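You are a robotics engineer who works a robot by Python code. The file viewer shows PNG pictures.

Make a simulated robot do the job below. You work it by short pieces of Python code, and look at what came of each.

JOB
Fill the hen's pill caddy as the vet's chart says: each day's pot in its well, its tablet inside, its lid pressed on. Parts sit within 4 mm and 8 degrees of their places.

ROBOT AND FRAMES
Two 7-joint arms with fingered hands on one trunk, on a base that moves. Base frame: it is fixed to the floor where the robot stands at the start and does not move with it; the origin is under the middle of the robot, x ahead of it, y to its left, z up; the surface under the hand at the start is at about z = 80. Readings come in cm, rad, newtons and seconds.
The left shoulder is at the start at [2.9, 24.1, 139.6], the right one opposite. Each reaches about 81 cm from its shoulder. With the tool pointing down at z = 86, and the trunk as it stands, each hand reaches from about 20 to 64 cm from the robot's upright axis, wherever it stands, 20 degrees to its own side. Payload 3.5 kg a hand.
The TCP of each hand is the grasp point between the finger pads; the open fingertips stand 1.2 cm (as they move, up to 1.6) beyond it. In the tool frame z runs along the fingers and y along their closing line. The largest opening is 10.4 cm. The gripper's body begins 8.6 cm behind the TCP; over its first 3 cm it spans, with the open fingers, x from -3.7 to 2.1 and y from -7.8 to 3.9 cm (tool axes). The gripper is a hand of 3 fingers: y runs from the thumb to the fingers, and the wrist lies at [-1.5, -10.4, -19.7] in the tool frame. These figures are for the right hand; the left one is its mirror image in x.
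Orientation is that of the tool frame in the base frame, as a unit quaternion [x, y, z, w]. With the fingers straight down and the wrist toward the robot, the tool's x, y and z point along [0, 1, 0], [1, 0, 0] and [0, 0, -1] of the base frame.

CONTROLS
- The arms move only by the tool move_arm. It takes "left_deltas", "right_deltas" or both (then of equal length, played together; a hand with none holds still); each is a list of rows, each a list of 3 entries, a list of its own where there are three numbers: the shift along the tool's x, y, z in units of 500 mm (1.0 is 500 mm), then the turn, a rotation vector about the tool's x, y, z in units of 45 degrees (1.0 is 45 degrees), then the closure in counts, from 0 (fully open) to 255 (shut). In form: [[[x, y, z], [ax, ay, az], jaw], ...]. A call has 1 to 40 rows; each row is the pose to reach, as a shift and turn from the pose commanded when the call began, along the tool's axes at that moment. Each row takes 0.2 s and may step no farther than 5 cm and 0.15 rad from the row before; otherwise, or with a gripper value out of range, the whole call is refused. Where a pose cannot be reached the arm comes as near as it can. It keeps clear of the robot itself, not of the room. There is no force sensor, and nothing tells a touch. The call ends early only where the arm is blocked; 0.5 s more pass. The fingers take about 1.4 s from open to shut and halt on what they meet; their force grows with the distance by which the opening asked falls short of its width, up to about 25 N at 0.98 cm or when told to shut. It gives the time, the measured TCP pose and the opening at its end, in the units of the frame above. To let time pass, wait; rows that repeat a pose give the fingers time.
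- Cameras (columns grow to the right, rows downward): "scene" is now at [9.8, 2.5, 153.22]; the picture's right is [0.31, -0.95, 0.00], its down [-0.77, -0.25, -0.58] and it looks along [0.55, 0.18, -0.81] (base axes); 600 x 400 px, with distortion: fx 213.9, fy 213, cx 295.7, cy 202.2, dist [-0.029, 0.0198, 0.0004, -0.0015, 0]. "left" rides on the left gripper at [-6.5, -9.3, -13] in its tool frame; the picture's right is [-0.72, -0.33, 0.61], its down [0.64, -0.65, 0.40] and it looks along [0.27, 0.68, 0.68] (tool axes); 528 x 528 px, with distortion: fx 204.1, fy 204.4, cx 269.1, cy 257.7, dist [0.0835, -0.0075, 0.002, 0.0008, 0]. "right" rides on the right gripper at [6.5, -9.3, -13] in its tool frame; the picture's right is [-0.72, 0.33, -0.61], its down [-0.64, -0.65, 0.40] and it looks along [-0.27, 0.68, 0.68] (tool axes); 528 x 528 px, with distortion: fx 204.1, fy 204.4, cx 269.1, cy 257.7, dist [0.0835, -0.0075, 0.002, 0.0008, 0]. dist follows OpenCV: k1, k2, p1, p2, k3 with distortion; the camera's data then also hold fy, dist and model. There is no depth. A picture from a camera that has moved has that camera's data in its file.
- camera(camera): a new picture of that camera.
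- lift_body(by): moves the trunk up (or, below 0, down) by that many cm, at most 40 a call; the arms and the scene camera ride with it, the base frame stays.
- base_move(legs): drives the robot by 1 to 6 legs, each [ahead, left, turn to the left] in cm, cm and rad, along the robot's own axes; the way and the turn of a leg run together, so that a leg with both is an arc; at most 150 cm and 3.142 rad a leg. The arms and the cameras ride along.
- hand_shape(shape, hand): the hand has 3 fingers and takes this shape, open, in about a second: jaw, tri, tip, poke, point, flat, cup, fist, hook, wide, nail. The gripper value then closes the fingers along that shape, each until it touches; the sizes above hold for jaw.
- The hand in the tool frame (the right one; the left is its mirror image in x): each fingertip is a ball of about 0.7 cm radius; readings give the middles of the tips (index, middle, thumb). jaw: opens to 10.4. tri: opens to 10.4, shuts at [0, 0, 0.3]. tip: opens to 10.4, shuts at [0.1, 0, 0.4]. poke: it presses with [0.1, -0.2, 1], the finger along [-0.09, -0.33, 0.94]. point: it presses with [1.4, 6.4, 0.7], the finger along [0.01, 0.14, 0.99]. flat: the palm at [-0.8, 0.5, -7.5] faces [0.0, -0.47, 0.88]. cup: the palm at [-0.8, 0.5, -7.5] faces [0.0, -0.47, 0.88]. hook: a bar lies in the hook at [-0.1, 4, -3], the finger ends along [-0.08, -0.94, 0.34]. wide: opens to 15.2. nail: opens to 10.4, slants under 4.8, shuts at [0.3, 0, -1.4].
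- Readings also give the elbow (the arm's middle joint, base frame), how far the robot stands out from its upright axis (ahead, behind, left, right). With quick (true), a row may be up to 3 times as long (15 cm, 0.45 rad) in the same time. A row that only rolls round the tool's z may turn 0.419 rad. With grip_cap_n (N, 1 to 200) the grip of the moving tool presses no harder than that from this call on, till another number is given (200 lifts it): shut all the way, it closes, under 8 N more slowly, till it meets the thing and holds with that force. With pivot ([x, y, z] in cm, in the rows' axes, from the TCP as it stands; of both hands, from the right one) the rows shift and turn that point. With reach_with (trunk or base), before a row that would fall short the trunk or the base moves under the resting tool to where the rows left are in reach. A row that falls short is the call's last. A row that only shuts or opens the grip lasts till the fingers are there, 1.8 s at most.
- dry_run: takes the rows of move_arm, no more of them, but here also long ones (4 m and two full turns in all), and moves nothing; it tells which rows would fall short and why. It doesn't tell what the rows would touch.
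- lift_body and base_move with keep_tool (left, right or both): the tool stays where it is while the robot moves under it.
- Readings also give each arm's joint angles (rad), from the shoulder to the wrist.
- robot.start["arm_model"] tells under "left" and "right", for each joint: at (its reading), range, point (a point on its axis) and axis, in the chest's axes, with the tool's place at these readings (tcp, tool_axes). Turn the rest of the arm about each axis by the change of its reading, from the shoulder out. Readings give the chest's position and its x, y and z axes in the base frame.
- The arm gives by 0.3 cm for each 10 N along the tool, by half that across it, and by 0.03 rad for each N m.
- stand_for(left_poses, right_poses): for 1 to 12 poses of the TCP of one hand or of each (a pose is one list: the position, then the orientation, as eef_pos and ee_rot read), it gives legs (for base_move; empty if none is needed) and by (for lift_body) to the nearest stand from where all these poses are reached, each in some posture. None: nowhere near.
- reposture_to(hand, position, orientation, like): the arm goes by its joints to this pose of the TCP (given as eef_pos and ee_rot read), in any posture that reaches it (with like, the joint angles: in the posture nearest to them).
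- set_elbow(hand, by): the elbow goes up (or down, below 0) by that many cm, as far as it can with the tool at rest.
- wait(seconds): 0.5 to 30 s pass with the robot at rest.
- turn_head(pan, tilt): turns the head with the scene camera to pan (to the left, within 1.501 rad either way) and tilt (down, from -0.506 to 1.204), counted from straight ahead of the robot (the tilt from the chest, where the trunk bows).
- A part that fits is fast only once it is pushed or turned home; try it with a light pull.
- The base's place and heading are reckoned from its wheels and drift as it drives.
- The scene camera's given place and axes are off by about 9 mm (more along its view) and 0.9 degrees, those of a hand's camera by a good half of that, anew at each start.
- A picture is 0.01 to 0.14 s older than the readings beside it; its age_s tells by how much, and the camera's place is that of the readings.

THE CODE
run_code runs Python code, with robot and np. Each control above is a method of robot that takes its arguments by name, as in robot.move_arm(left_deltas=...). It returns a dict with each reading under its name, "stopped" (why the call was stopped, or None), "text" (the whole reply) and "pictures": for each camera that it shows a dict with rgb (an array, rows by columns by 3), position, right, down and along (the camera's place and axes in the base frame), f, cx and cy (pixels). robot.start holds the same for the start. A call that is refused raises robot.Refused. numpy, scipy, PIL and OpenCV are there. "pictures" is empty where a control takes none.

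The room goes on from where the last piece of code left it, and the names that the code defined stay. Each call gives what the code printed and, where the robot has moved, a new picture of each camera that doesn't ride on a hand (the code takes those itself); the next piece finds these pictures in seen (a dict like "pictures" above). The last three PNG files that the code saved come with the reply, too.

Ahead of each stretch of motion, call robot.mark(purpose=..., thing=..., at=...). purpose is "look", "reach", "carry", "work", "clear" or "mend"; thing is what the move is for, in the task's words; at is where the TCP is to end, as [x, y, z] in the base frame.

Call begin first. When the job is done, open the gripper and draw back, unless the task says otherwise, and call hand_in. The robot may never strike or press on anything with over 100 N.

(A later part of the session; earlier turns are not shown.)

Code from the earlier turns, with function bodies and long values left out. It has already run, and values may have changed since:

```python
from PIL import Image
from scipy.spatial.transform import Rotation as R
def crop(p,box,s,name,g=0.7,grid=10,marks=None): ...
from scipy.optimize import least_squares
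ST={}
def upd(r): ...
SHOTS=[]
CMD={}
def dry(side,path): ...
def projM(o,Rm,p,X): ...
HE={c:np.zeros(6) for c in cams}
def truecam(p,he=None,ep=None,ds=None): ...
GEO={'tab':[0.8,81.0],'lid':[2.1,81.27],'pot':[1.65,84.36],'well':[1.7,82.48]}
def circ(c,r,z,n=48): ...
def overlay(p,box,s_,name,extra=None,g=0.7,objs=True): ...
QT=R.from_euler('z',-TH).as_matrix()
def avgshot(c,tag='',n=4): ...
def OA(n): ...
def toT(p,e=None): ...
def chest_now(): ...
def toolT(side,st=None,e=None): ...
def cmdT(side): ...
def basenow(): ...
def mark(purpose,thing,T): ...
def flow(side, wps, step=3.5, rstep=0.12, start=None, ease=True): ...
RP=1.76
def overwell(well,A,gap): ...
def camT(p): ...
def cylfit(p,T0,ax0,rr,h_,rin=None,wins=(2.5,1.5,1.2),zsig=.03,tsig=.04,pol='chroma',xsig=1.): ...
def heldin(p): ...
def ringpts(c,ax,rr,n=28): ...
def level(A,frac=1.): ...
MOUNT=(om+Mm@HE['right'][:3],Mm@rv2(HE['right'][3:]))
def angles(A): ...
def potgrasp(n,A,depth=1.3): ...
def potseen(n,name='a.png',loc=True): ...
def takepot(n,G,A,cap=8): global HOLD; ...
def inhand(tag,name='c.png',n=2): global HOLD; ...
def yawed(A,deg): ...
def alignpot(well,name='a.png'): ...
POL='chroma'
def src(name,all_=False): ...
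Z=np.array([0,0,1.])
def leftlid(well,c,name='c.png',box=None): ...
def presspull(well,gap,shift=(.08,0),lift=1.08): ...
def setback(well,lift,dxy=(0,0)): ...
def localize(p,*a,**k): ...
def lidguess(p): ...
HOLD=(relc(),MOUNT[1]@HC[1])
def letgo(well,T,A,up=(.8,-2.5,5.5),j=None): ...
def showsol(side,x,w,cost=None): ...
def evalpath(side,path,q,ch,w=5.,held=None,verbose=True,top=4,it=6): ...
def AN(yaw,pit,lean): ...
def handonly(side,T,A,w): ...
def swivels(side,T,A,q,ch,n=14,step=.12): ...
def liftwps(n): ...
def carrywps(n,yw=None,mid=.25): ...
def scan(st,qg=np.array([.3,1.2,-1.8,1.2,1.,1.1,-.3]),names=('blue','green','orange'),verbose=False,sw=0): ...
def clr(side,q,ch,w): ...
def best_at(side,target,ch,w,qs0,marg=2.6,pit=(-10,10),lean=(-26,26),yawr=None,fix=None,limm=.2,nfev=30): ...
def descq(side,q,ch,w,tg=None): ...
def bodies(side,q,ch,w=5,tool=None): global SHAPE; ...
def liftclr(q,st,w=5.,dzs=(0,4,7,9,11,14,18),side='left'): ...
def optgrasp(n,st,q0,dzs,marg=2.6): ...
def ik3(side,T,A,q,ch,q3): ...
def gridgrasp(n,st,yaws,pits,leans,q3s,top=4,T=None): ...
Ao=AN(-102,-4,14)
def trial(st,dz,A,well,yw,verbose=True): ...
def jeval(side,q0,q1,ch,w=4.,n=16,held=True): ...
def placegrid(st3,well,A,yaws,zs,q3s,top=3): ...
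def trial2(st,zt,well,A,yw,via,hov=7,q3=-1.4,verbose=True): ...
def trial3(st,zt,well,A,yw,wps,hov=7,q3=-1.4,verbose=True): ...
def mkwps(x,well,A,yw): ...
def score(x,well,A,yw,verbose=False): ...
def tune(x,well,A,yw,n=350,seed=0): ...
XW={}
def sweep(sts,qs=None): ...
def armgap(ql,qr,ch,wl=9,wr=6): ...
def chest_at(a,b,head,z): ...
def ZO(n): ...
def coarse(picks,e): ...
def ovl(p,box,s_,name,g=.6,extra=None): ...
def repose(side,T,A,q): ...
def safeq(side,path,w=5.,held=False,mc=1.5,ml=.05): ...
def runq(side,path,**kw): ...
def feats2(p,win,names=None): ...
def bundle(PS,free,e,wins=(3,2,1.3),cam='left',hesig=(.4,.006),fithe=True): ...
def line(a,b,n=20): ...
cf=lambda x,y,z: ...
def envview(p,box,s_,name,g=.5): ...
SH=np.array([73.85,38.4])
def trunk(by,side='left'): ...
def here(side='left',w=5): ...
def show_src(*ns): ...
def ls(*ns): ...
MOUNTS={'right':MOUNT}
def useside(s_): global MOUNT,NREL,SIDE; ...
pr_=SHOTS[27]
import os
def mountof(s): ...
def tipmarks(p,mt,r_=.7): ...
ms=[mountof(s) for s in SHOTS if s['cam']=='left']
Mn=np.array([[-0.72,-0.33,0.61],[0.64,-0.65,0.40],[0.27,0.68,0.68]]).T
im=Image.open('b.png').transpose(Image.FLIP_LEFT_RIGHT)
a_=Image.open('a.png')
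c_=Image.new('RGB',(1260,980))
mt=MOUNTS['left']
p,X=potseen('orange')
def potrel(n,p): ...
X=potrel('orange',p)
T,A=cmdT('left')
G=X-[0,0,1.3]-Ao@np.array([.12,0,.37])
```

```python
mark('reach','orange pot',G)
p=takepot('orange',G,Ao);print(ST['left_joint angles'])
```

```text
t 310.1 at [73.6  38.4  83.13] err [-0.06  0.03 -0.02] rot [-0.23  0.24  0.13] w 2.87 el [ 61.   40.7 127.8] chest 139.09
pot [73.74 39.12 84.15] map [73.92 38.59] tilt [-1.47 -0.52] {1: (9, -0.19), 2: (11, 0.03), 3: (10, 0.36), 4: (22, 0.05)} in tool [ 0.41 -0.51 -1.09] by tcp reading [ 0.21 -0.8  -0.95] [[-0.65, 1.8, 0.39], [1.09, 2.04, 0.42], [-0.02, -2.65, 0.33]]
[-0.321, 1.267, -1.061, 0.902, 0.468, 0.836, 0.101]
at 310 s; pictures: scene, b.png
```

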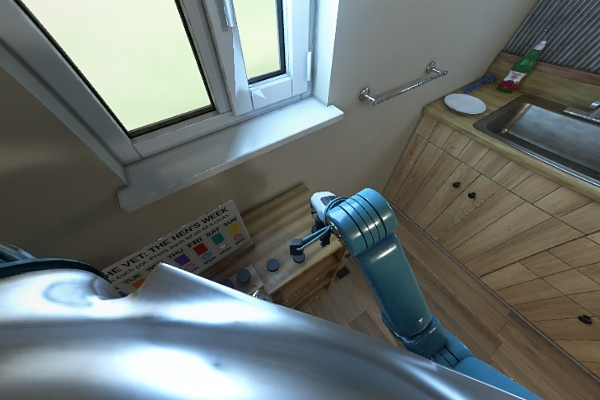

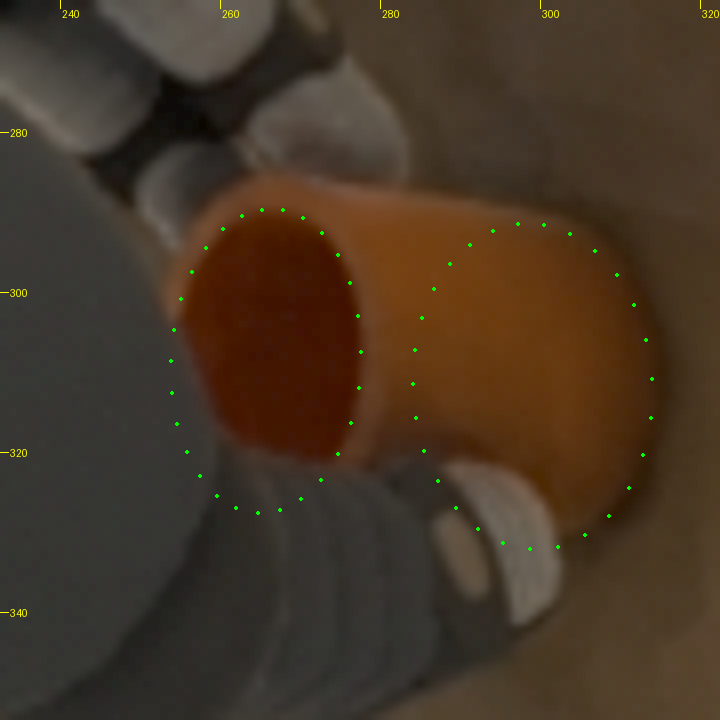

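```python
def fcen(ft):
    ft=np.array(ft);return least_squares(lambda x:np.linalg.norm(ft[:,:2]-x[:2],axis=1)-x[2],[0,0,2.4]).x
for i,s in enumerate(SHOTS):
    c=s['cam']
    if c!='scene' and 2.4<s['st'][c+'_gripper_width']<3.2: print(i,c,s.get('tag'),s['st'][c+'_gripper_width'],s['st'][c+'_fingertips'],fcen(s['st'][c+'_fingertips']))
```

```text
17 right red closed 2.7 [[0.6, 2.01, 0.44], [-1.12, 2.15, 0.45], [0.01, -2.31, 0.31]] [-0.43 -0.05  2.3 ]
18 right red over 2.67 [[0.6, 2.01, 0.44], [-1.1, 2.02, 0.42], [0.01, -2.31, 0.31]] [-0.26 -0.07  2.25]
19 right over fri 2.67 [[0.6, 2.01, 0.44], [-1.1, 2.02, 0.42], [0.01, -2.31, 0.31]] [-0.26 -0.07  2.25]
20 right over fri 2.67 [[0.6, 2.01, 0.44], [-1.1, 2.02, 0.42], [0.01, -2.31, 0.31]] [-0.26 -0.07  2.25]
21 right fri down 2.86 [[0.53, 1.91, 0.45], [-1.11, 1.96, 0.31], [-0.1, -2.44, 0.23]] [-0.35 -0.18  2.27]
24 right purple closed 2.83 [[0.57, 2.2, 0.46], [-1.05, 2.15, 0.36], [-0.01, -2.11, 0.31]] [-0.18  0.11  2.22]
25 right over thu 2.77 [[0.68, 2.11, 0.38], [-1.08, 2.12, 0.51], [-0.01, -2.11, 0.31]] [-0.21  0.09  2.21]
26 right over thu 2.77 [[0.68, 2.11, 0.38], [-1.08, 2.12, 0.51], [-0.01, -2.11, 0.31]] [-0.21  0.09  2.21]
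29 right yellow closed 2.82 [[0.65, 2.09, 0.32], [-1.02, 2.19, 0.36], [0.07, -2.18, 0.3]] [-0.31  0.05  2.26]
39 right y closed 3.14 [[0.67, 2.18, 0.3], [-1.08, 2.29, 0.44], [-0.01, -2.43, 0.34]] [-0.35 -0.03  2.43]
40 right y lifted 3.14 [[0.67, 2.18, 0.3], [-1.1, 2.26, 0.28], [-0.01, -2.43, 0.34]] [-0.32 -0.03  2.42]
41 right y turned 2.97 [[0.58, 2.05, 0.51], [-1.1, 2.26, 0.28], [-0.01, -2.43, 0.34]] [-0.54 -0.08  2.41]
46 right yellow closed 2.91 [[0.63, 1.98, 0.32], [-1.19, 2.23, 0.4], [0.07, -2.3, 0.31]] [-0.57 -0.04  2.35]
47 right lifted 2.89 [[0.73, 1.99, 0.4], [-1.19, 2.23, 0.4], [0.12, -2.3, 0.24]] [-0.5  -0.02  2.36]
48 right after 1 s 2.89 [[0.73, 1.99, 0.4], [-1.19, 2.23, 0.4], [0.12, -2.3, 0.24]] [-0.5  -0.02  2.36]
49 right over sun 2.87 [[0.61, 2.05, 0.38], [-1.12, 2.04, 0.43], [0.12, -2.3, 0.24]] [-0.24 -0.06  2.27]
50 right over sun 2.88 [[0.56, 1.95, 0.33], [-1.12, 2.04, 0.43], [0.12, -2.3, 0.24]] [-0.39 -0.1   2.26]
52 right pre blue 3.17 [[0.52, 2.17, 0.44], [-1.08, 2.18, 0.42], [0.01, -2.31, 0.32]] [-0.29 -0.01  2.32]
53 right blue at 3.17 [[0.52, 2.17, 0.44], [-1.08, 2.18, 0.42], [0.01, -2.31, 0.32]] [-0.29 -0.01  2.32]
57 right fri inside 3.13 [[0.55, 2.22, 0.42], [-1.14, 2.18, 0.36], [0.05, -2.24, 0.27]] [-0.24  0.05  2.31]
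59 right pinkR at 3.13 [[0.55, 2.22, 0.42], [-1.14, 2.18, 0.36], [0.05, -2.24, 0.27]] [-0.24  0.05  2.31]
62 right pinkR at 3.12 [[0.6, 2.19, 0.42], [-1.13, 2.25, 0.31], [0.07, -2.48, 0.3]] [-0.34 -0.07  2.45]
63 right pinkR at 3.06 [[0.57, 2.32, 0.39], [-1.13, 2.25, 0.31], [0.02, -2.33, 0.28]] [-0.19  0.05  2.39]
68 right pinkR at 2.96 [[0.16, 2.14, -1.34], [-0.87, -0.39, -4.74], [0.27, -2.26, -1.5]] [ 1.84 -0.02  2.74]
70 right pinkR at 2.95 [[0.14, 2.16, -1.44], [-0.87, -0.39, -4.74], [0.27, -2.26, -1.5]] [ 1.87 -0.    2.77]
75 right thu inside 2.74 [[0.21, 2.1, -1.33], [-0.94, -0.44, -4.67], [0.22, -2.2, -1.51]] [ 1.57 -0.05  2.54]
76 right pinkF at 2.74 [[0.21, 2.1, -1.33], [-0.94, -0.44, -4.67], [0.22, -2.2, -1.51]] [ 1.57 -0.05  2.54]
80 right sun inside 2.8 [[0.18, 2.08, -1.42], [-0.92, -0.4, -4.79], [0.16, -2.2, -1.48]] [ 1.67 -0.07  2.62]
84 right teal closed 2.81 [[0.57, 1.99, 0.41], [-1.14, 2.06, 0.43], [0.02, -2.41, 0.25]] [-0.37 -0.13  2.32]
85 right teal out 2.75 [[0.54, 1.87, 0.43], [-1.16, 2.0, 0.44], [0.02, -2.41, 0.25]] [-0.47 -0.18  2.28]
86 right over sat 2.8 [[0.58, 1.94, 0.34], [-1.16, 2.0, 0.44], [0.12, -2.4, 0.28]] [-0.36 -0.15  2.3 ]
87 right over sat 2.86 [[0.53, 1.87, 0.39], [-1.08, 1.92, 0.36], [0.11, -2.23, 0.28]] [-0.34 -0.11  2.16]
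88 right over sat 2.79 [[0.66, 1.72, 0.34], [-0.97, 2.01, 0.34], [0.06, -2.3, 0.31]] [-0.52 -0.16  2.22]
89 right teal freed 2.73 [[0.48, 1.8, 0.34], [-0.97, 2.01, 0.34], [0.02, -2.22, 0.25]] [-0.54 -0.12  2.17]
92 right teal again 2.73 [[0.48, 1.8, 0.34], [-0.97, 2.01, 0.34], [0.02, -2.22, 0.25]] [-0.54 -0.12  2.17]
94 right over sat 2.79 [[0.48, 1.8, 0.34], [-1.13, 2.03, 0.4], [0.02, -2.22, 0.25]] [-0.61 -0.11  2.2 ]
96 right over sat 2.79 [[0.48, 1.8, 0.34], [-1.13, 2.03, 0.4], [0.02, -2.22, 0.25]] [-0.61 -0.11  2.2 ]
101 right white at 2.97 [[0.14, 2.14, -1.41], [-0.74, -0.41, -4.72], [0.21, -2.33, -1.53]] [ 2.38 -0.06  3.14]
105 right sat inside 2.78 [[0.25, 2.07, -1.45], [-0.85, -0.43, -4.73], [0.14, -2.22, -1.54]] [ 1.83 -0.12  2.7 ]
176 right pull thu 3.09 [[0.59, 1.67, 0.4], [-1.09, 1.71, 0.35], [-0.12, -3.4, 0.3]] [-0.31 -0.79  2.62]
177 right pull thu 3.11 [[0.59, 1.67, 0.4], [-1.09, 1.71, 0.35], [-0.12, -3.4, 0.3]] [-0.31 -0.79  2.62]
193 left orange closed 2.87 [[-0.65, 1.8, 0.39], [1.09, 2.04, 0.42], [-0.02, -2.65, 0.33]] [ 0.53 -0.3   2.41]
at 310 s; pictures: none, as the robot has not moved
```

```python
W=np.r_[OA('tue'),84.4];mark('carry','orange pot to the TUE well',W)
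T,A=cmdT('left');path=flow('left',[(np.r_[SH,86.4],Ao,255)],step=1.3);safeq('left',path,w=2.9,held=True);runq('left',path)
p,c,ax=inhand('orange lifted')
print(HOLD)
ls('chest_at','swivels','ik3','jeval','tune')
```

```text
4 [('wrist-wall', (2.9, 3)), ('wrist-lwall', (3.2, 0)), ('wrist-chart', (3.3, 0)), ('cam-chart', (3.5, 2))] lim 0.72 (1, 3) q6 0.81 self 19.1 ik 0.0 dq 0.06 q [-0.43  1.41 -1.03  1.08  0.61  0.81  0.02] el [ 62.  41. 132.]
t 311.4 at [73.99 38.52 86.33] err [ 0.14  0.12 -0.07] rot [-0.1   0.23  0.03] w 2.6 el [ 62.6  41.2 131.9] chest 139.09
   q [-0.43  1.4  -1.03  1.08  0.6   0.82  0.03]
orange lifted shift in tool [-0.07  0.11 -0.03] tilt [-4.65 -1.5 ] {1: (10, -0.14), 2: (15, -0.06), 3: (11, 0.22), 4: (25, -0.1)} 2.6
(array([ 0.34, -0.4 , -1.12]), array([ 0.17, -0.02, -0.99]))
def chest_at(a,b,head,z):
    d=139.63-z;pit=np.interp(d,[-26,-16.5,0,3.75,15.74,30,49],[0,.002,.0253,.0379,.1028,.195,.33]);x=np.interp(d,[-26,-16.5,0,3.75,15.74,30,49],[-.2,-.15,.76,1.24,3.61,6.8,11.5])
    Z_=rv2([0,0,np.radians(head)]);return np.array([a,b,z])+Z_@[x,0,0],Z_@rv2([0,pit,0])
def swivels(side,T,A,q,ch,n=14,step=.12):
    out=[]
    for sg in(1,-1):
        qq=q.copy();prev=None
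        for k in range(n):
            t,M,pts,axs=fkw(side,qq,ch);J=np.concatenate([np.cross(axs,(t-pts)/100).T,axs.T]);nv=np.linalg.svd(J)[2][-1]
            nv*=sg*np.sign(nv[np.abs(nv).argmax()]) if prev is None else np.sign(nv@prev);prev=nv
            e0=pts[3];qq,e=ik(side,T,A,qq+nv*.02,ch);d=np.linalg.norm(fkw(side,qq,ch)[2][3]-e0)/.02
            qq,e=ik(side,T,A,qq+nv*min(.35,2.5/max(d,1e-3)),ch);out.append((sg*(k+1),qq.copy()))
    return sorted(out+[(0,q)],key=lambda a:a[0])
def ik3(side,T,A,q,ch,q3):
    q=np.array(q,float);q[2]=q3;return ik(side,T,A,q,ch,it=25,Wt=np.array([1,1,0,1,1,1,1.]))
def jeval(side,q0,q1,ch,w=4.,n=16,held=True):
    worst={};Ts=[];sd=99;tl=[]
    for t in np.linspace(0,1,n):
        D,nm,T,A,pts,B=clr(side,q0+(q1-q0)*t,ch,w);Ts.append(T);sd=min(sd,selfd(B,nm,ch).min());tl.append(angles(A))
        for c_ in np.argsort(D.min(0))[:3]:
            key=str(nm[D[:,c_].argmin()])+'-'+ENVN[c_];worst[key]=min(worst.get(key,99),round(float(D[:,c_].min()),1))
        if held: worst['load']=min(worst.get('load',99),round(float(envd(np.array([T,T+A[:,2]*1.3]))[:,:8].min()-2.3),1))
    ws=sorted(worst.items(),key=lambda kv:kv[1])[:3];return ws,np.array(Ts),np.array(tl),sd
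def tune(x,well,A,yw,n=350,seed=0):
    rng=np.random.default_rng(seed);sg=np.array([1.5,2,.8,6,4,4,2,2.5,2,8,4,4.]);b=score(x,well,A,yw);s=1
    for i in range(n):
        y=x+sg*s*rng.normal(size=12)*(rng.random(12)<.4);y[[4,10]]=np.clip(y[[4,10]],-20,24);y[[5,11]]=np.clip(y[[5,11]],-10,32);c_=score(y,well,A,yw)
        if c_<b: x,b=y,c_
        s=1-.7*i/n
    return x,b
at 311 s; pictures: scene, c.png
```

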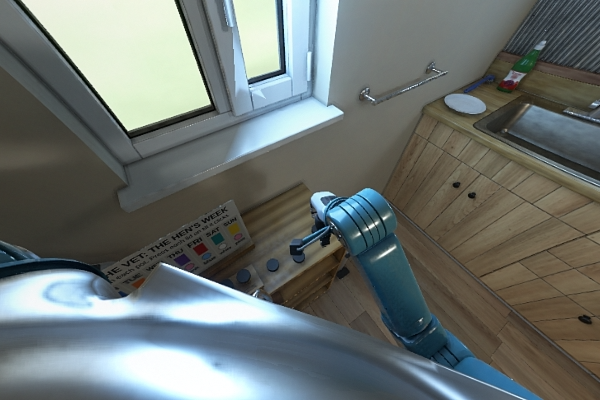

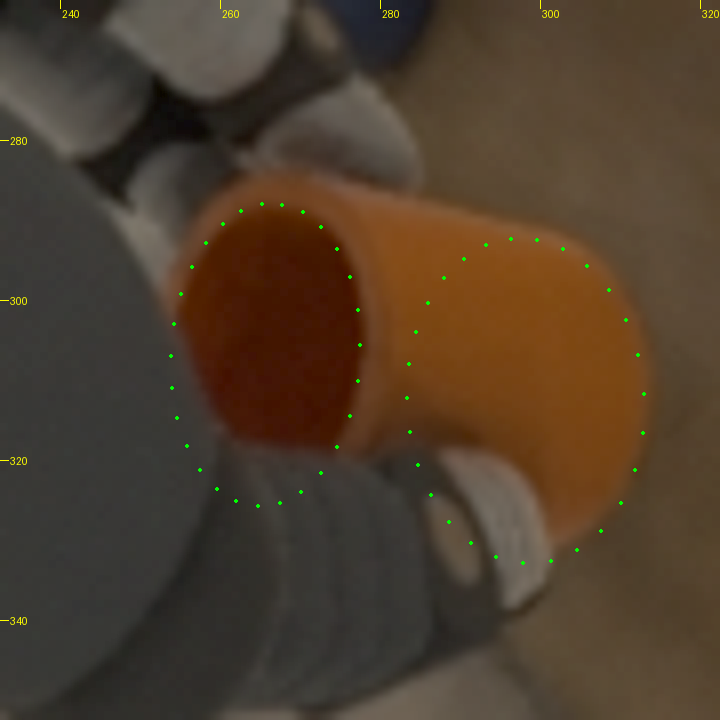

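```python
print(ST['left_fingertips'],fcen(ST['left_fingertips']))
p0=p;upd(robot.wait(seconds=1.0));print(ST['left_fingertips'],fcen(ST['left_fingertips']),ST['left_gripper_width'])
p,c,ax=inhand('orange after 1 s',n=4);print(HOLD)
pc=SHOTS[193]
for nm_,pp in(('a.png',pc),('b.png',p0),('c.png',p)): crop(pp,(240,265,325,350),5,nm_,g=.55)
c_=Image.new('RGB',(1275,425))
for i,nm_ in enumerate(('a.png','b.png','c.png')): c_.paste(Image.open(nm_),(425*i,0));os.remove(nm_)
c_.save('d.png')
```

```text
[[-0.61, 1.85, 0.33], [1.09, 2.04, 0.42], [-0.03, -2.49, 0.3]] [ 0.48 -0.21  2.33]
[[-0.59, 1.75, 0.39], [1.02, 2.02, 0.33], [-0.03, -2.49, 0.3]] [ 0.57 -0.25  2.32] 2.77
orange after 1 s shift in tool [0.05 0.04 0.01] tilt [-3.76 -1.67] {1: (9, -0.27), 2: (17, -0.12), 3: (10, 0.54), 4: (25, -0.04)} 2.77
(array([ 0.39, -0.36, -1.11]), array([ 0.19, -0.02, -0.98]))
at 312 s; pictures: scene, d.png
```

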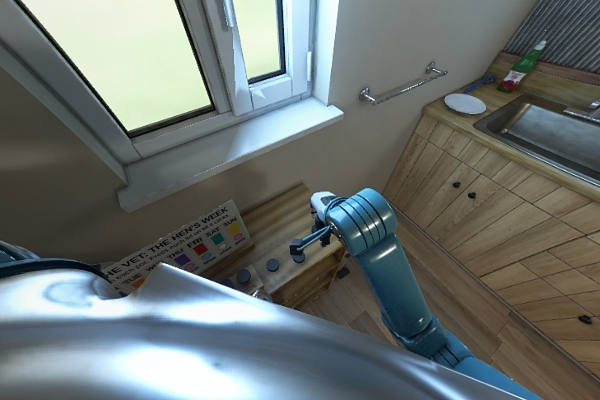

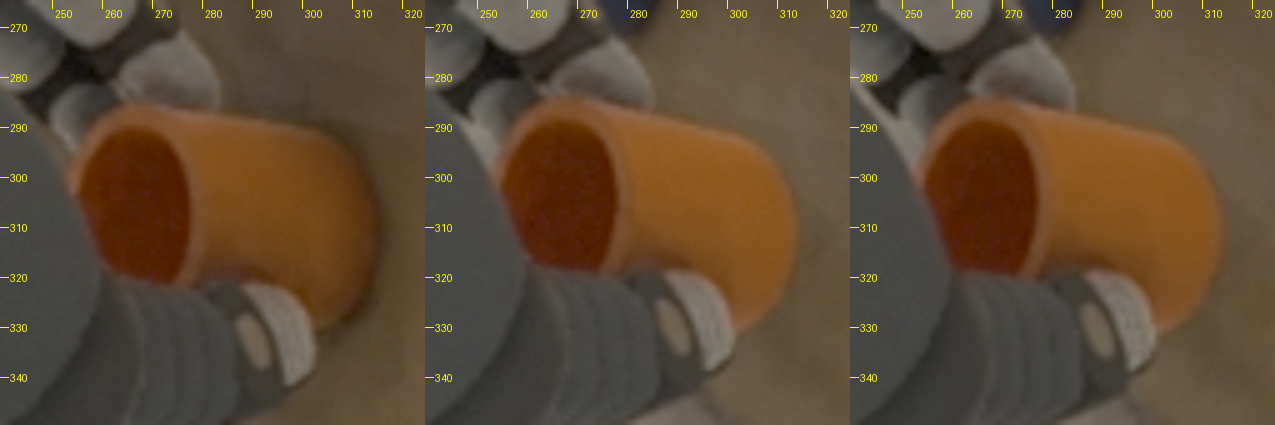

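```python
ch156=chest_at(19.33+.4,9.59-.3,-52.2,156);print(ch156,basenow(),chest_now())
Al=level(Ao);print(angles(Al),angles(Ao))
def crosspath(well,yw,T0,A0,x=None,top=7):
    x=XW[well] if x is None else x;Al=level(A0);Aw=yawed(Al,yw-angles(Al)[0]);W=overwell(well,Aw,0)
    wps=[((72.8,37,108.8),Ao,255),(x[0:3],AN(*x[3:6]),255),(x[6:9],AN(*x[9:12]),255),(W+[0,0,top],Aw,255),(W+[0,0,1.5],Aw,255)]
    return flow('left',wps,start=(T0,A0,255),step=3.5,rstep=.12),Aw,W
T0=np.r_[SH,103.3]
path,Aw,W=crosspath('tue',-30,T0,Ao);print(W,angles(Aw))
for q3 in(-.5,-.8,-1.1,-1.5,-2.):
    q,e=ik3('left',T0,Ao,np.array(ST['left_joint angles']),ch156,q3);print(q3,q.round(2),round(e,3));r=evalpath('left',path,q,ch156,w=2.9,held=True)
```

```text
(array([ 19.64,   9.4 , 156.  ]), array([[ 0.61,  0.79,  0.  ],
       [-0.79,  0.61, -0.  ],
       [-0.  ,  0.  ,  1.  ]])) [ 19.33   9.59 -52.24] (array([ 20.14,   8.52, 139.09]), array([[ 0.61,  0.79,  0.02],
       [-0.79,  0.61, -0.02],
       [-0.03,  0.  ,  1.  ]]))
[-102.15   -1.4    10.72] [-102.     -4.     13.97]
[53.54 36.72 85.27] [-30.    -1.4   10.72]
-0.5 [-0.79  1.33 -0.5   1.09  0.3   0.74  0.19] 0.0
22 [('elbow-lwall', (-0.7, 14)), ('upper-lwall', (-0.5, 16)), ('load', (2.8, 6)), ('wrist-wall', (3.1, 0))] lim -0.17 (1, 1) q6 0.49 self 11.1 ik 0.0 dq 0.61 q [-0.74  0.5  -0.34  1.11  1.59  0.5  -0.73] el [ 41.  44. 134.]
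-0.8 [-0.6   1.39 -0.8   1.09  0.48  0.77  0.09] 0.0
22 [('elbow-lwall', (2.0, 18)), ('load', (2.8, 6)), ('wrist-wall', (3.2, 0)), ('wrist-lwall', (3.4, 0))] lim 0.26 (1, 14) q6 0.71 self 13.2 ik 0.0 dq 0.29 q [-0.61  0.67 -0.76  1.11  1.88  0.71 -0.67] el [ 46.  43. 134.]
-1.1 [-0.37  1.41 -1.1   1.09  0.6   0.8   0.03] 0.0
22 [('load', (2.8, 6)), ('wrist-wall', (3.2, 0)), ('cam-lwall', (3.5, 0)), ('tip-sill', (4.0, 4))] lim 0.51 (1, 15) q6 0.79 self 14.1 ik 0.0 dq 0.21 q [-0.47  0.75 -1.09  1.11  2.05  0.85 -0.59] el [ 49.  42. 134.]
-1.5 [-0.06  1.43 -1.5   1.09  0.72  0.83 -0.03] 0.0
22 [('load', (2.8, 6)), ('wrist-wall', (3.2, 0)), ('cam-lwall', (3.5, 0)), ('tip-sill', (4.0, 4))] lim 0.58 (5, 19) q6 0.77 self 14.6 ik 0.0 dq 0.21 q [-0.26  0.79 -1.49  1.1   2.24  0.99 -0.48] el [ 52.  39. 134.]
-2.0 [ 0.34  1.41 -2.    1.09  0.87  0.88 -0.09] 0.0
22 [('load', (2.8, 6)), ('wrist-wall', (3.3, 0)), ('cam-lwall', (3.5, 0)), ('tip-sill', (4.0, 4))] lim 0.4 (3, 10) q6 0.74 self 14.3 ik 0.0 dq 0.21 q [-0.04  0.77 -1.93  1.1   2.44  1.11 -0.34] el [ 54.  36. 133.]
at 312 s; pictures: none, as the robot has not moved
```

```python
trunk(17);here(w=2.9);here('right')
p,c,ax=inhand('orange up')
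T0,A0=cmdT('left');print(CMD['left'][2])
path,Aw,W=crosspath('tue',-30,T0,Ao);r=evalpath('left',path,np.array(ST['left_joint angles']),chest_now(),w=2.9,held=True);print(dry('left',path)[:300]);print(r['els'].round(0).tolist())
```

```text
trunk 2.6 s moved [-0.06 -0.13 17.06] rot [ 0.13 -0.02 -0.1 ] at [ 73.91  38.38 103.37] q [-0.55  1.38 -0.86  1.07  0.49  0.79  0.09] el [ 61.4  42.6 148.3] chest [ 19.6    9.37 156.04]
[('wrist-wall', 2.8), ('wrist-lwall', 3.1), ('cam-lwall', 3.3), ('flange-wall', 3.4), ('forearm-lwall', 4.0), ('tip-wall', 4.5)]
[('tip-sill', 28.9), ('index-sill', 28.9), ('middle-sill', 29.5), ('index-wall', 29.7), ('middle-wall', 30.7), ('tip-wall', 31.2)]
orange up shift in tool [ 0.02 -0.02  0.02] tilt [-1.86 -1.6 ] {1: (8, -0.06), 2: (19, 0.01), 3: (10, 0.37), 4: (24, 0.02)} 2.69
255
22 [('load', (2.8, 6)), ('elbow-lwall', (2.8, 15)), ('wrist-wall', (3.1, 0)), ('wrist-lwall', (3.5, 0))] lim 0.31 (1, 15) q6 0.75 self 13.4 ik 0.0 dq 0.26 q [-0.59  0.68 -0.81  1.12  1.96  0.75 -0.73] el [ 46.  43. 134.]
every row is in reach
left fingertips at the last pose, as now bent (base frame): [[48.9, 43.7, 86.1], [49.7, 45.2, 86.5], [45.1, 45.8, 86.5]]
[[63.0, 42.0, 151.0], [65.0, 40.0, 155.0], [65.0, 39.0, 156.0], [65.0, 39.0, 156.0], [65.0, 39.0, 155.0], [65.0, 40.0, 154.0], [64.0, 41.0, 154.0], [63.0, 42.0, 153.0], [62.0, 43.0, 151.0], [60.0, 44.0, 149.0], [57.0, 46.0, 146.0], [56.0, 46.0, 145.0], [55.0, 46.0, 145.0], [54.0, 47.0, 144.0], [53.0, 47.0, 144.0], [52.0, 47.0, 143.0], [52.0, 47.0, 142.0], [51.0, 47.0, 142.0], [50.0, 46.0, 140.0], [49.0, 46.0, 138.0], [47.0, 44.0, 136.0], [46.0, 43.0, 134.0]]
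at 315 s; pictures: scene, c.png
```

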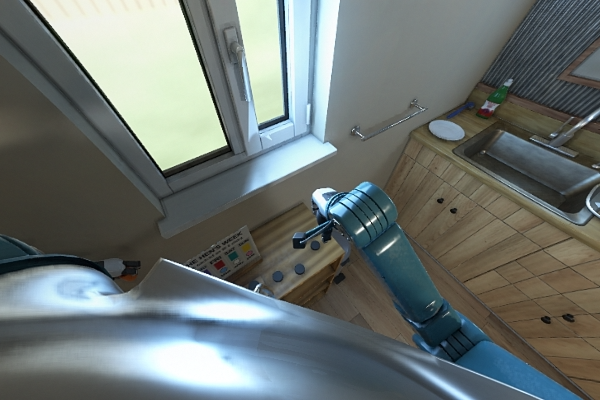

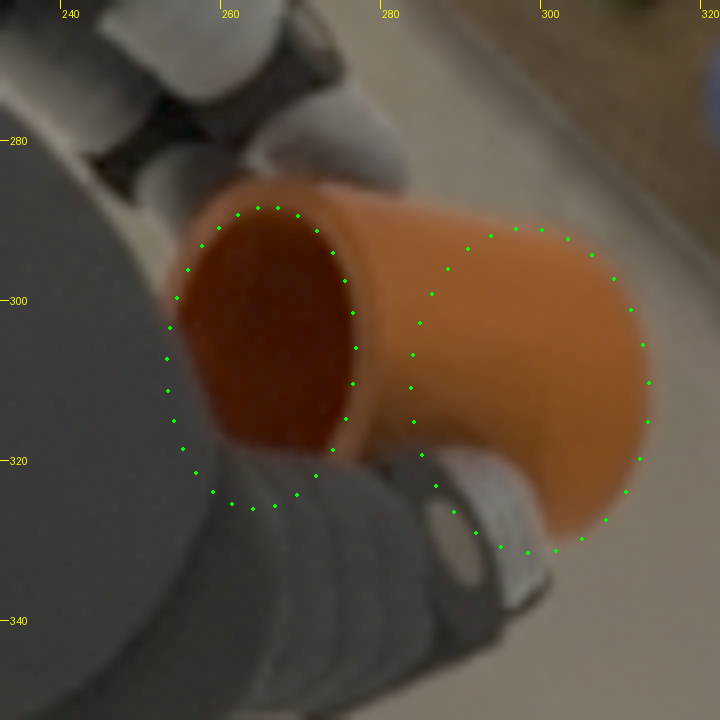

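```python
q0=np.array(ST['left_joint angles']);ch=chest_now()
for T1,A1 in(((72.8,37,108.8),Ao),((71.5,35,110),AN(-103,2,14)),((69.5,31,110.8),AN(-105,9,14))):
  for q3 in(-1.5,-1.8):
    T1=np.array(T1,float);q1,e=ik3('left',T1,A1,q0,ch,q3);ws,Ts,tl,sd=jeval('left',q0,q1,ch,w=2.9);print(T1,q3,q1.round(2),round(e,3),ws,'dev',Ts[[4,8,12]].round(1).tolist(),tl[8].round(0))
```

```text
[ 72.8  37.  108.8] -1.5 [-0.06  1.64 -1.5   1.4   0.81  0.76 -0.12] 0.0 [('wrist-wall', 2.5), ('wrist-lwall', 3.0), ('load', 3.3)] dev [[73.8, 36.7, 104.4], [73.6, 36.0, 105.8], [73.2, 36.3, 107.5]] [-104.   -3.   14.]
[ 72.8  37.  108.8] -1.8 [ 0.27  1.64 -1.8   1.4   0.76  0.74 -0.09] 0.0 [('wrist-wall', 2.1), ('wrist-lwall', 3.0), ('load', 3.2)] dev [[74.0, 36.1, 104.3], [73.9, 35.3, 105.8], [73.5, 35.9, 107.6]] [-105.   -3.   14.]
[ 71.5  35.  110. ] -1.5 [-0.08  1.65 -1.5   1.43  0.82  0.86 -0.14] 0.0 [('wrist-wall', 2.6), ('wrist-lwall', 3.0), ('load', 3.3)] dev [[73.4, 36.1, 104.7], [72.7, 34.9, 106.4], [72.1, 34.7, 108.4]] [-105.    0.   14.]
[ 71.5  35.  110. ] -1.8 [ 0.25  1.66 -1.8   1.43  0.77  0.84 -0.11] 0.0 [('wrist-wall', 2.3), ('wrist-lwall', 3.0), ('load', 3.3)] dev [[73.5, 35.5, 104.6], [73.1, 34.2, 106.4], [72.4, 34.3, 108.5]] [-106.    0.   14.]
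[ 69.5  31.  110.8] -1.5 [-0.05  1.65 -1.5   1.5   0.81  0.92 -0.16] 0.0 [('wrist-wall', 2.7), ('wrist-lwall', 3.0), ('load', 3.3)] dev [[72.8, 35.0, 104.8], [71.6, 32.7, 106.8], [70.4, 31.4, 109.0]] [-106.    4.   13.]
[ 69.5  31.  110.8] -1.8 [ 0.28  1.65 -1.8   1.5   0.77  0.9  -0.14] 0.0 [('wrist-wall', 2.6), ('wrist-lwall', 3.0), ('load', 3.3)] dev [[73.0, 34.4, 104.7], [71.9, 32.1, 106.8], [70.7, 31.2, 109.1]] [-107.    4.   14.]
at 315 s; pictures: none, as the robot has not moved
```

```python
T1,A1=np.array([71.5,35,110.]),AN(-103,2,14);q1,e=ik3('left',T1,A1,q0,ch,-1.55)
def crosspath(well,yw,T0,A0,x=None,top=7,gap=1.3):
    x=XW[well] if x is None else x;Al=level(Ao);Aw=yawed(Al,yw-angles(Al)[0]);W=overwell(well,Aw,0)
    wps=[(x[0:3],AN(*x[3:6]),255),(x[6:9],AN(*x[9:12]),255),(W+[0,0,top],Aw,255),(W+[0,0,gap],Aw,255)]
    return flow('left',wps,start=(T0,A0,255),step=3.5,rstep=.12),Aw,W
path,Aw,W=crosspath('tue',-30,T1,A1);r=evalpath('left',path,q1,ch,w=2.9,held=True);assert r['cl']>2.4
repose('left',T1,A1,q1);here(w=2.9)
path,Aw,W=crosspath('tue',-30,T1,A1);safeq('left',path,w=2.9,held=True,mc=2.4);runq('left',path)
d,gap,c,ax,p=alignpot('tue');overlay(p,(0,0,528,528),2,'b.png')
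```

```text
20 [('load', (2.8, 3)), ('tip-sill', (4.1, 2)), ('middle-sill', (4.4, 1)), ('wrist-knob', (4.4, 19))] lim 0.53 (5, 17) q6 0.84 self 14.5 ik 0.0 dq 0.2 q [-0.23  0.78 -1.53  1.1   2.29  1.   -0.52] el [ 52.  39. 133.]
t 316.6 at [ 71.59  34.99 110.06] err [ 0.09 -0.01  0.06] rot [ 0.12 -0.13 -0.37] q [-0.059, 1.658, -1.517, 1.435, 0.817, 0.86, -0.14] el [ 63.9  40.7 155.5] chest 156.03
[('wrist-wall', 4.8), ('wrist-lwall', 4.9), ('cam-lwall', 5.2), ('flange-wall', 5.3), ('forearm-lwall', 5.7), ('tip-chart', 6.2)]
20 [('load', (2.8, 3)), ('tip-sill', (4.1, 2)), ('middle-sill', (4.4, 1)), ('wrist-knob', (4.4, 19))] lim 0.53 (5, 17) q6 0.84 self 14.5 ik 0.0 dq 0.2 q [-0.25  0.78 -1.5   1.11  2.28  0.99 -0.53] el [ 52.  39. 133.]
t 321.1 at [53.44 36.72 86.63] err [-0.11 -0.01  0.05] rot [-0.22  0.1  -0.26] w 2.69 el [ 51.1  39.3 133.5] chest 156.09
   q [-0.27  0.78 -1.46  1.1   2.26  0.98 -0.54]
ds [0.09 0.12 0.15] moved [-0.    0.01 -0.03] tilt [-0.17 -0.74] {1: (8, -0.05), 2: (16, -0.03), 3: (10, 0.35), 4: (19, -0.01)} top [53.35 37.24 87.84] corr [-0.02 -0.25] by top [-0.01 -0.2 ] gap 1.39
at 321 s; pictures: scene, a.png, b.png
```

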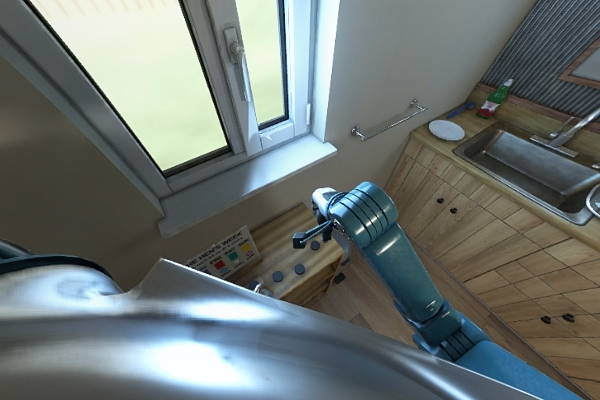

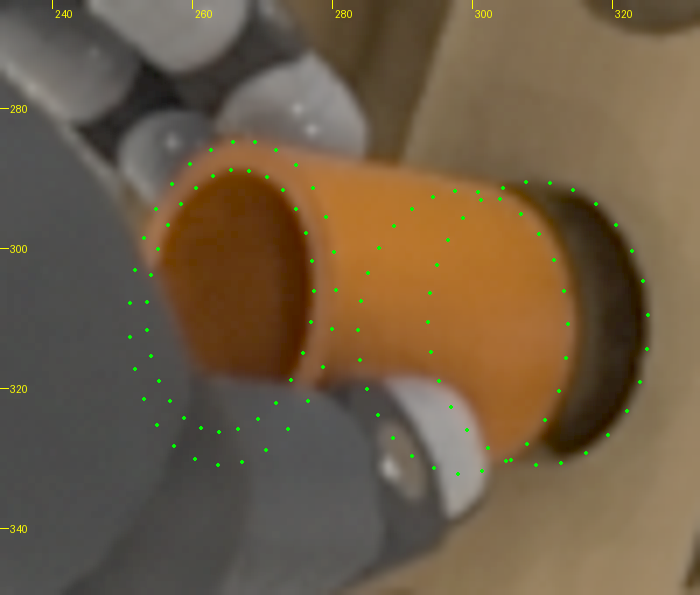

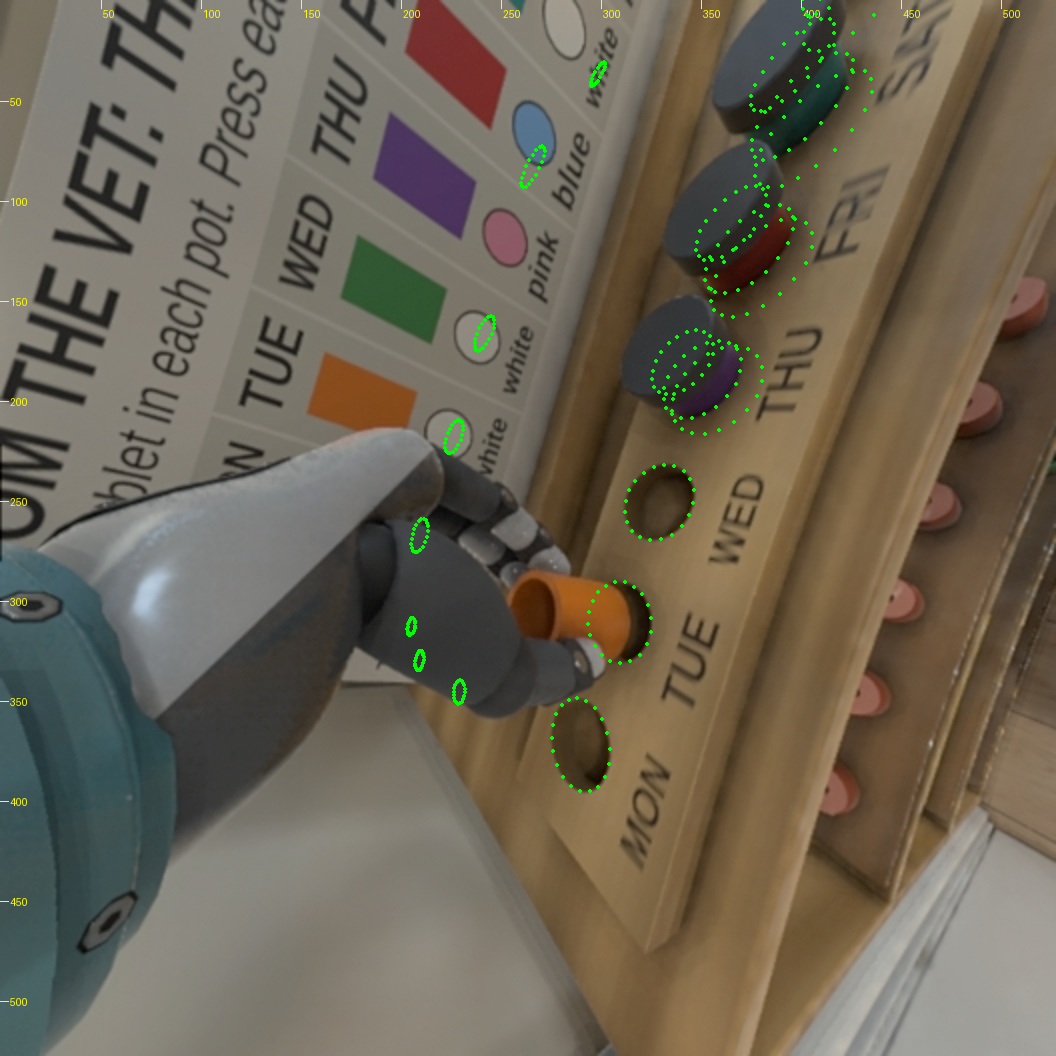

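```python
o=camT(p)[0];v=(o-c)[:2];v/=np.linalg.norm(v);print(v)
T,A=cmdT('left');T1=T+np.r_[d+.04*v,-(gap-.2)]
runq('left',[((T+T1)/2+np.r_[d*.3,0],A,255),(T1,A,255)])
d,gap,c,ax,p=alignpot('tue');crop(p,(280,280,335,340),12,'b.png',g=.5)
```

```text
[-0.94 -0.33]
t 321.8 at [53.43 36.41 85.48] err [-0.06 -0.06  0.09] rot [-0.12  0.15 -0.25] w 2.69 el [ 50.4  38.3 132.5] chest 156.09
   q [-0.26  0.73 -1.46  1.02  2.24  0.95 -0.51]
ds [0.22 0.1  0.11] moved [-0.21 -0.04  0.14] tilt [1.46 0.08] {1: (7, -0.23), 2: (19, -0.05), 3: (10, 0.57), 4: (19, -0.08)} top [52.99 36.89 86.89] corr [0.45 0.16] by top [0.35 0.16] gap 0.44
at 322 s; pictures: scene, a.png, b.png
```

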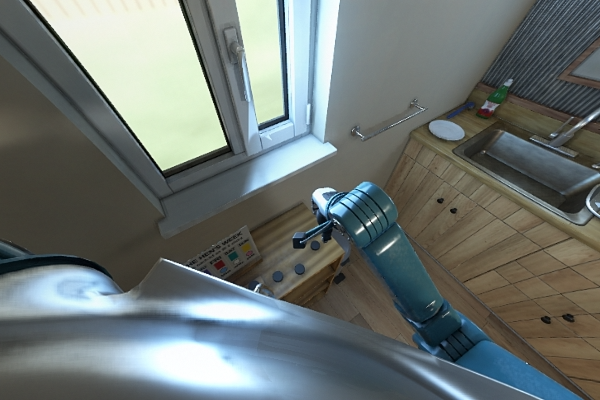

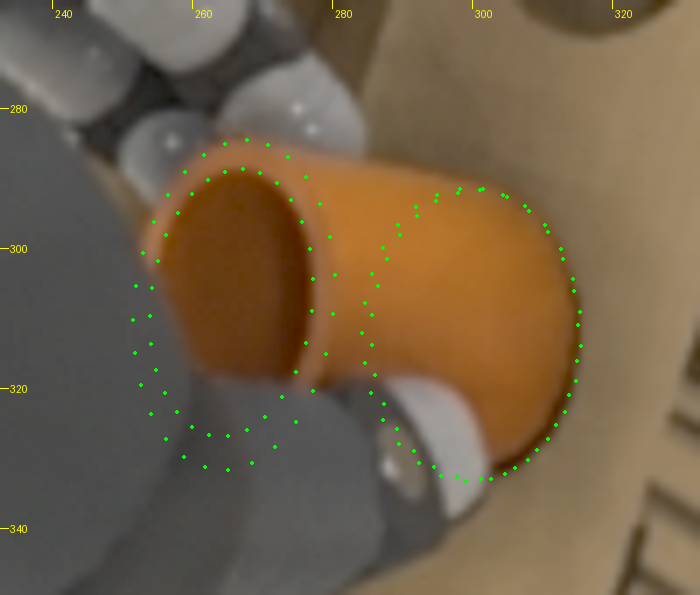

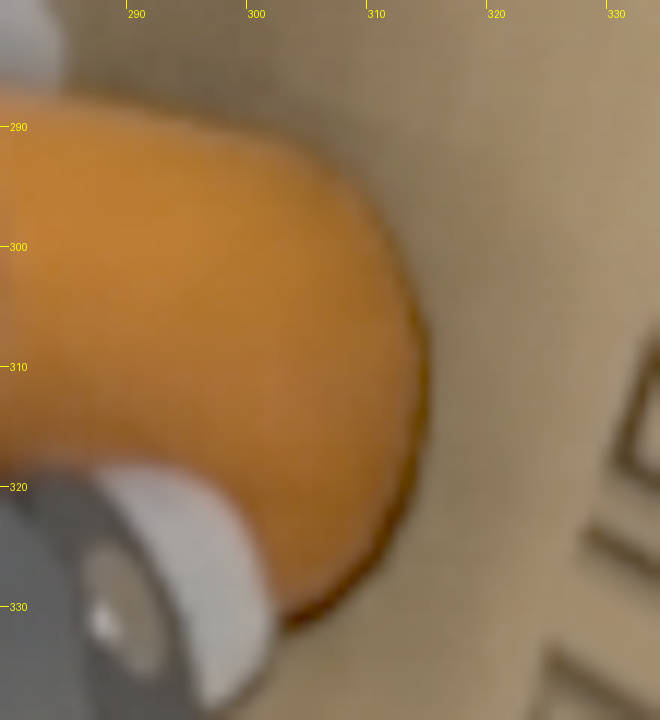

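```python
def potstate(well,name='a.png'):
    p=avgshot(SIDE,'pot at '+well,3);localize(p,skip=[well],near=OA(well),verbose=False);c0,ax0=heldin(p)
    c,ax,info=cylfit(p,c0,ax0,RP,4.0,GEO['pot'][0],pol=POL,wins=(3,2,1.2),tsig=.1,zsig=.02);bt=c0-4*ax0;A=cmdT(SIDE)[1]
    print('ds',p['ds'][:3],'top by hold',c0,'foot off',bt[:2]-OA(well),'gap',round(bt[2]-82.45,2),'| moved',c-c0,'tilt',np.degrees(ax[:2]),'by hold',np.degrees(ax0[:2]),info)
    ex=np.concatenate([ringpts(c0,ax0,RP),ringpts(c0,ax0,1.43),ringpts(bt,ax0,RP),circ(OA(well),*GEO['well'],n=28)])@QT
    overlay(p,(240,270,330,345) if SIDE=='left' else (208,270,298,345),9,name,extra=ex,objs=False,g=.55);return p,c0,c,ax
T,A=cmdT('left');T1=T+[.11,.09,-.25]
runq('left',[(T1+[0,0,.2],A,255),(T1+[0,0,.03],A,255),(T1+[0,0,-.2],A,255),(T1+[0,0,-.45],A,255)])
p,c0,c,ax=potstate('tue')
```

```text
t 322.9 at [53.36 36.18 84.97] err [-0.24 -0.37  0.28] rot [-0.22  0.1  -0.26] w 2.76 el [ 50.   37.5 132.1] chest 156.24
   q [-0.23  0.71 -1.51  0.97  2.25  0.95 -0.48]
no features
ds [0.   0.01 0.01] top by hold [52.94 36.82 85.87] foot off [-0.41 -0.23] gap -0.58 | moved [-0.02  0.04 -0.  ] tilt [-5.33 -2.92] by hold [0.05 0.04] {1: (8, -0.19), 2: (18, -0.01), 3: (9, 0.23), 4: (19, 0.02)}
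at 323 s; pictures: scene, a.png
```

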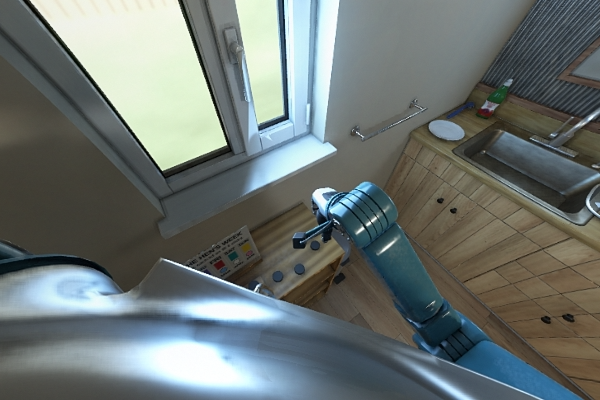

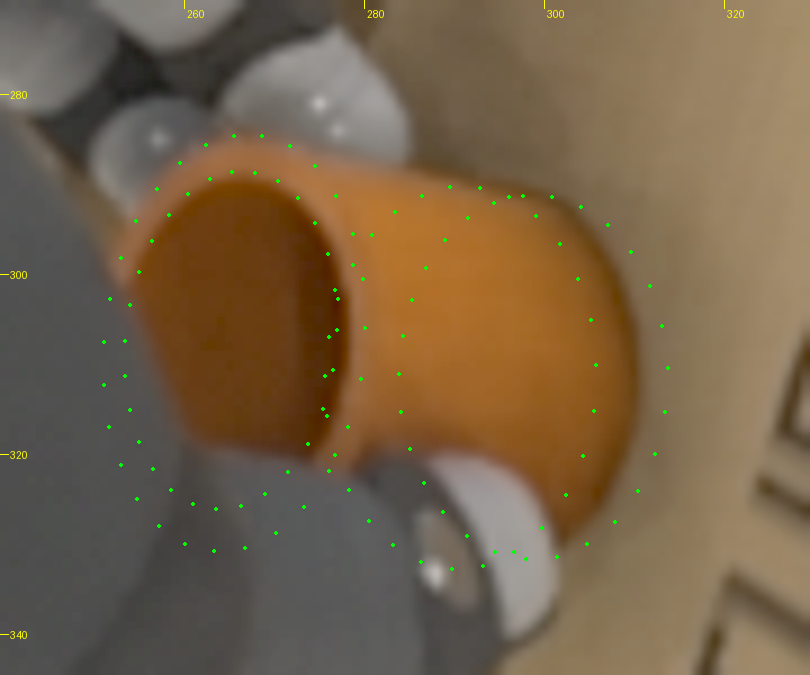

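```python
overlay(p,(200,140,420,420),4,'b.png')
print([ (i,s[:1500]) for i,s in src('localize')][-2][1])
```

```text
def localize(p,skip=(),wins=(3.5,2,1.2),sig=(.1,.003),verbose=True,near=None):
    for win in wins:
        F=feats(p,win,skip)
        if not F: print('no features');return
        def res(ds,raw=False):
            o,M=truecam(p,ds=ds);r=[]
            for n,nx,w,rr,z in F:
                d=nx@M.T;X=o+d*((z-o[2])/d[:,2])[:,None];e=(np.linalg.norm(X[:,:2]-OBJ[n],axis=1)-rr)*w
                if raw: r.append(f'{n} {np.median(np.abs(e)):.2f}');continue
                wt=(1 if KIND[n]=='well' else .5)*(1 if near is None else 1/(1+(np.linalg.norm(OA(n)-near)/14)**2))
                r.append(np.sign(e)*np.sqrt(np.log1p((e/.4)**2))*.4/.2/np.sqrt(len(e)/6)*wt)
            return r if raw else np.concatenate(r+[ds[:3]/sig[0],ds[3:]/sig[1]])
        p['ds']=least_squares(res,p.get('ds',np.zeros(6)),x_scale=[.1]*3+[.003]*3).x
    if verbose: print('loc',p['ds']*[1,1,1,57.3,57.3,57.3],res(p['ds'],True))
at 323 s; pictures: b.png
```

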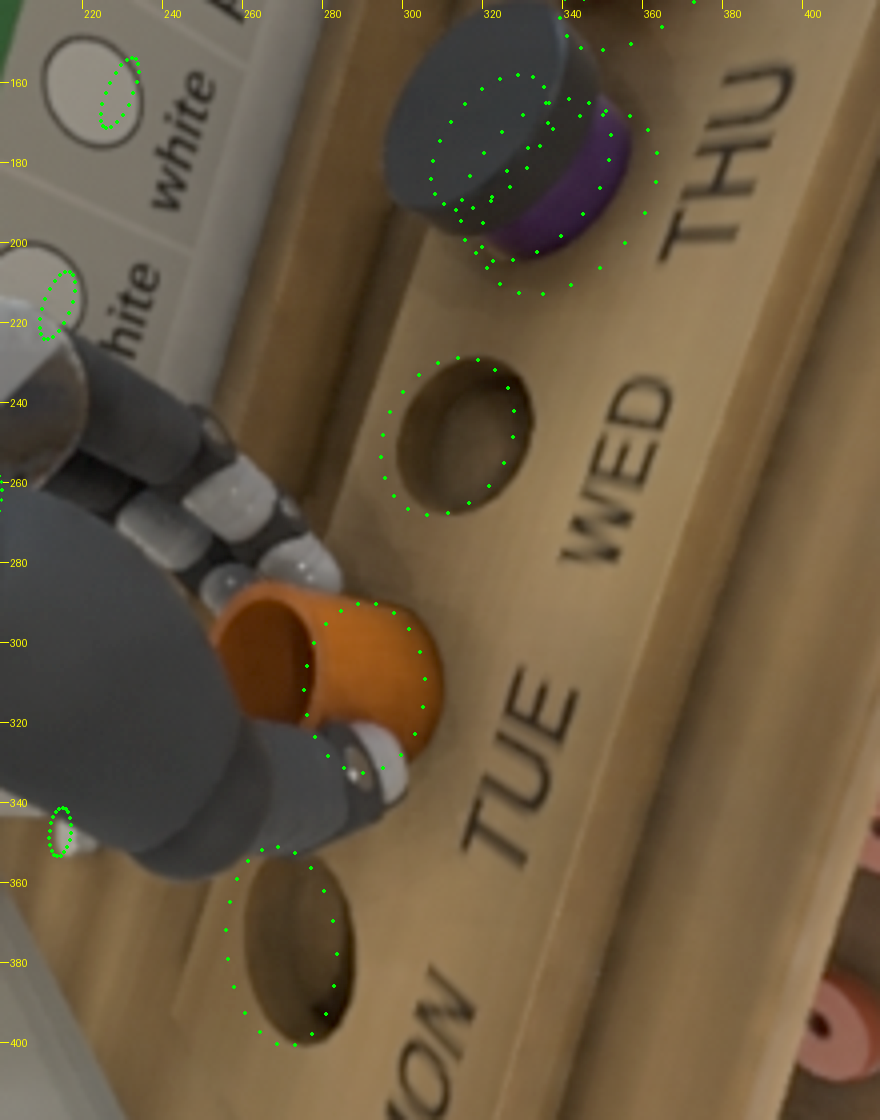

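```python
def loc2(p,skip=(),near=None,ds0=None):
    if ds0 is not None: p['ds']=np.array(ds0,float)
    localize(p,skip=skip,near=near,wins=(7,3.5,2,1.2),verbose=True,sig=(.2,.004))
prev=[s for s in SHOTS if s.get('tag')=='over tue'];print([s['ds'] for s in prev])
for s in prev+[p]:
    s['ds']=np.zeros(6);loc2(s,skip=['tue'],near=OA('tue'));c0,ax0=heldin(s);o,M=camT(s);Tt=o-M@MOUNT[1].T@MOUNT[0]
    print('top by hold',c0,'foot off',(c0-4*ax0)[:2]-OA('tue'),'gap',(c0-4*ax0)[2]-82.45,'tcp by cam',Tt,'reading',toolT('left',s['st'])[0],'chest',toT(s['st']['chest position']),np.degrees(ax0[:2]))
overlay(p,(200,140,420,420),4,'b.png')
```

```text
[array([ 0.09,  0.12,  0.15,  0.  , -0.  ,  0.  ]), array([ 0.22,  0.1 ,  0.11,  0.  , -0.  , -0.  ])]
loc [ 0.11  0.14  0.18 -0.01 -0.02  0.01] ['wed 0.08', 'mon 0.11', 'l_fri 0.06', 'l_thu 0.61']
top by hold [53.36 37.24 87.87] foot off [0.01 0.19] gap 1.419658722240925 tcp by cam [53.57 36.92 86.7 ] reading [53.44 36.72 86.63] chest [ 19.48   9.38 156.09] [ 0.14 -0.07]
loc [ 0.27  0.12  0.15  0.03  0.02 -0.02] ['wed 0.11', 'mon 0.11', 'l_fri 0.16']
top by hold [53.22 36.93 86.75] foot off [-0.12 -0.11] gap 0.2999336816019422 tcp by cam [53.43 36.62 85.58] reading [53.43 36.41 85.48] chest [ 19.47   9.38 156.09] [-0.   -0.05]
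loc [ 0.22  0.17  0.29  0.08 -0.03 -0.03] ['wed 0.10', 'mon 0.10', 'l_fri 0.19', 'l_thu 0.19']
top by hold [53.18 36.95 86.15] foot off [-0.16 -0.1 ] gap -0.29736367750138015 tcp by cam [53.39 36.63 84.99] reading [53.36 36.18 84.97] chest [ 19.57   9.35 156.24] [ 0.02 -0.01]
at 323 s; pictures: b.png
```

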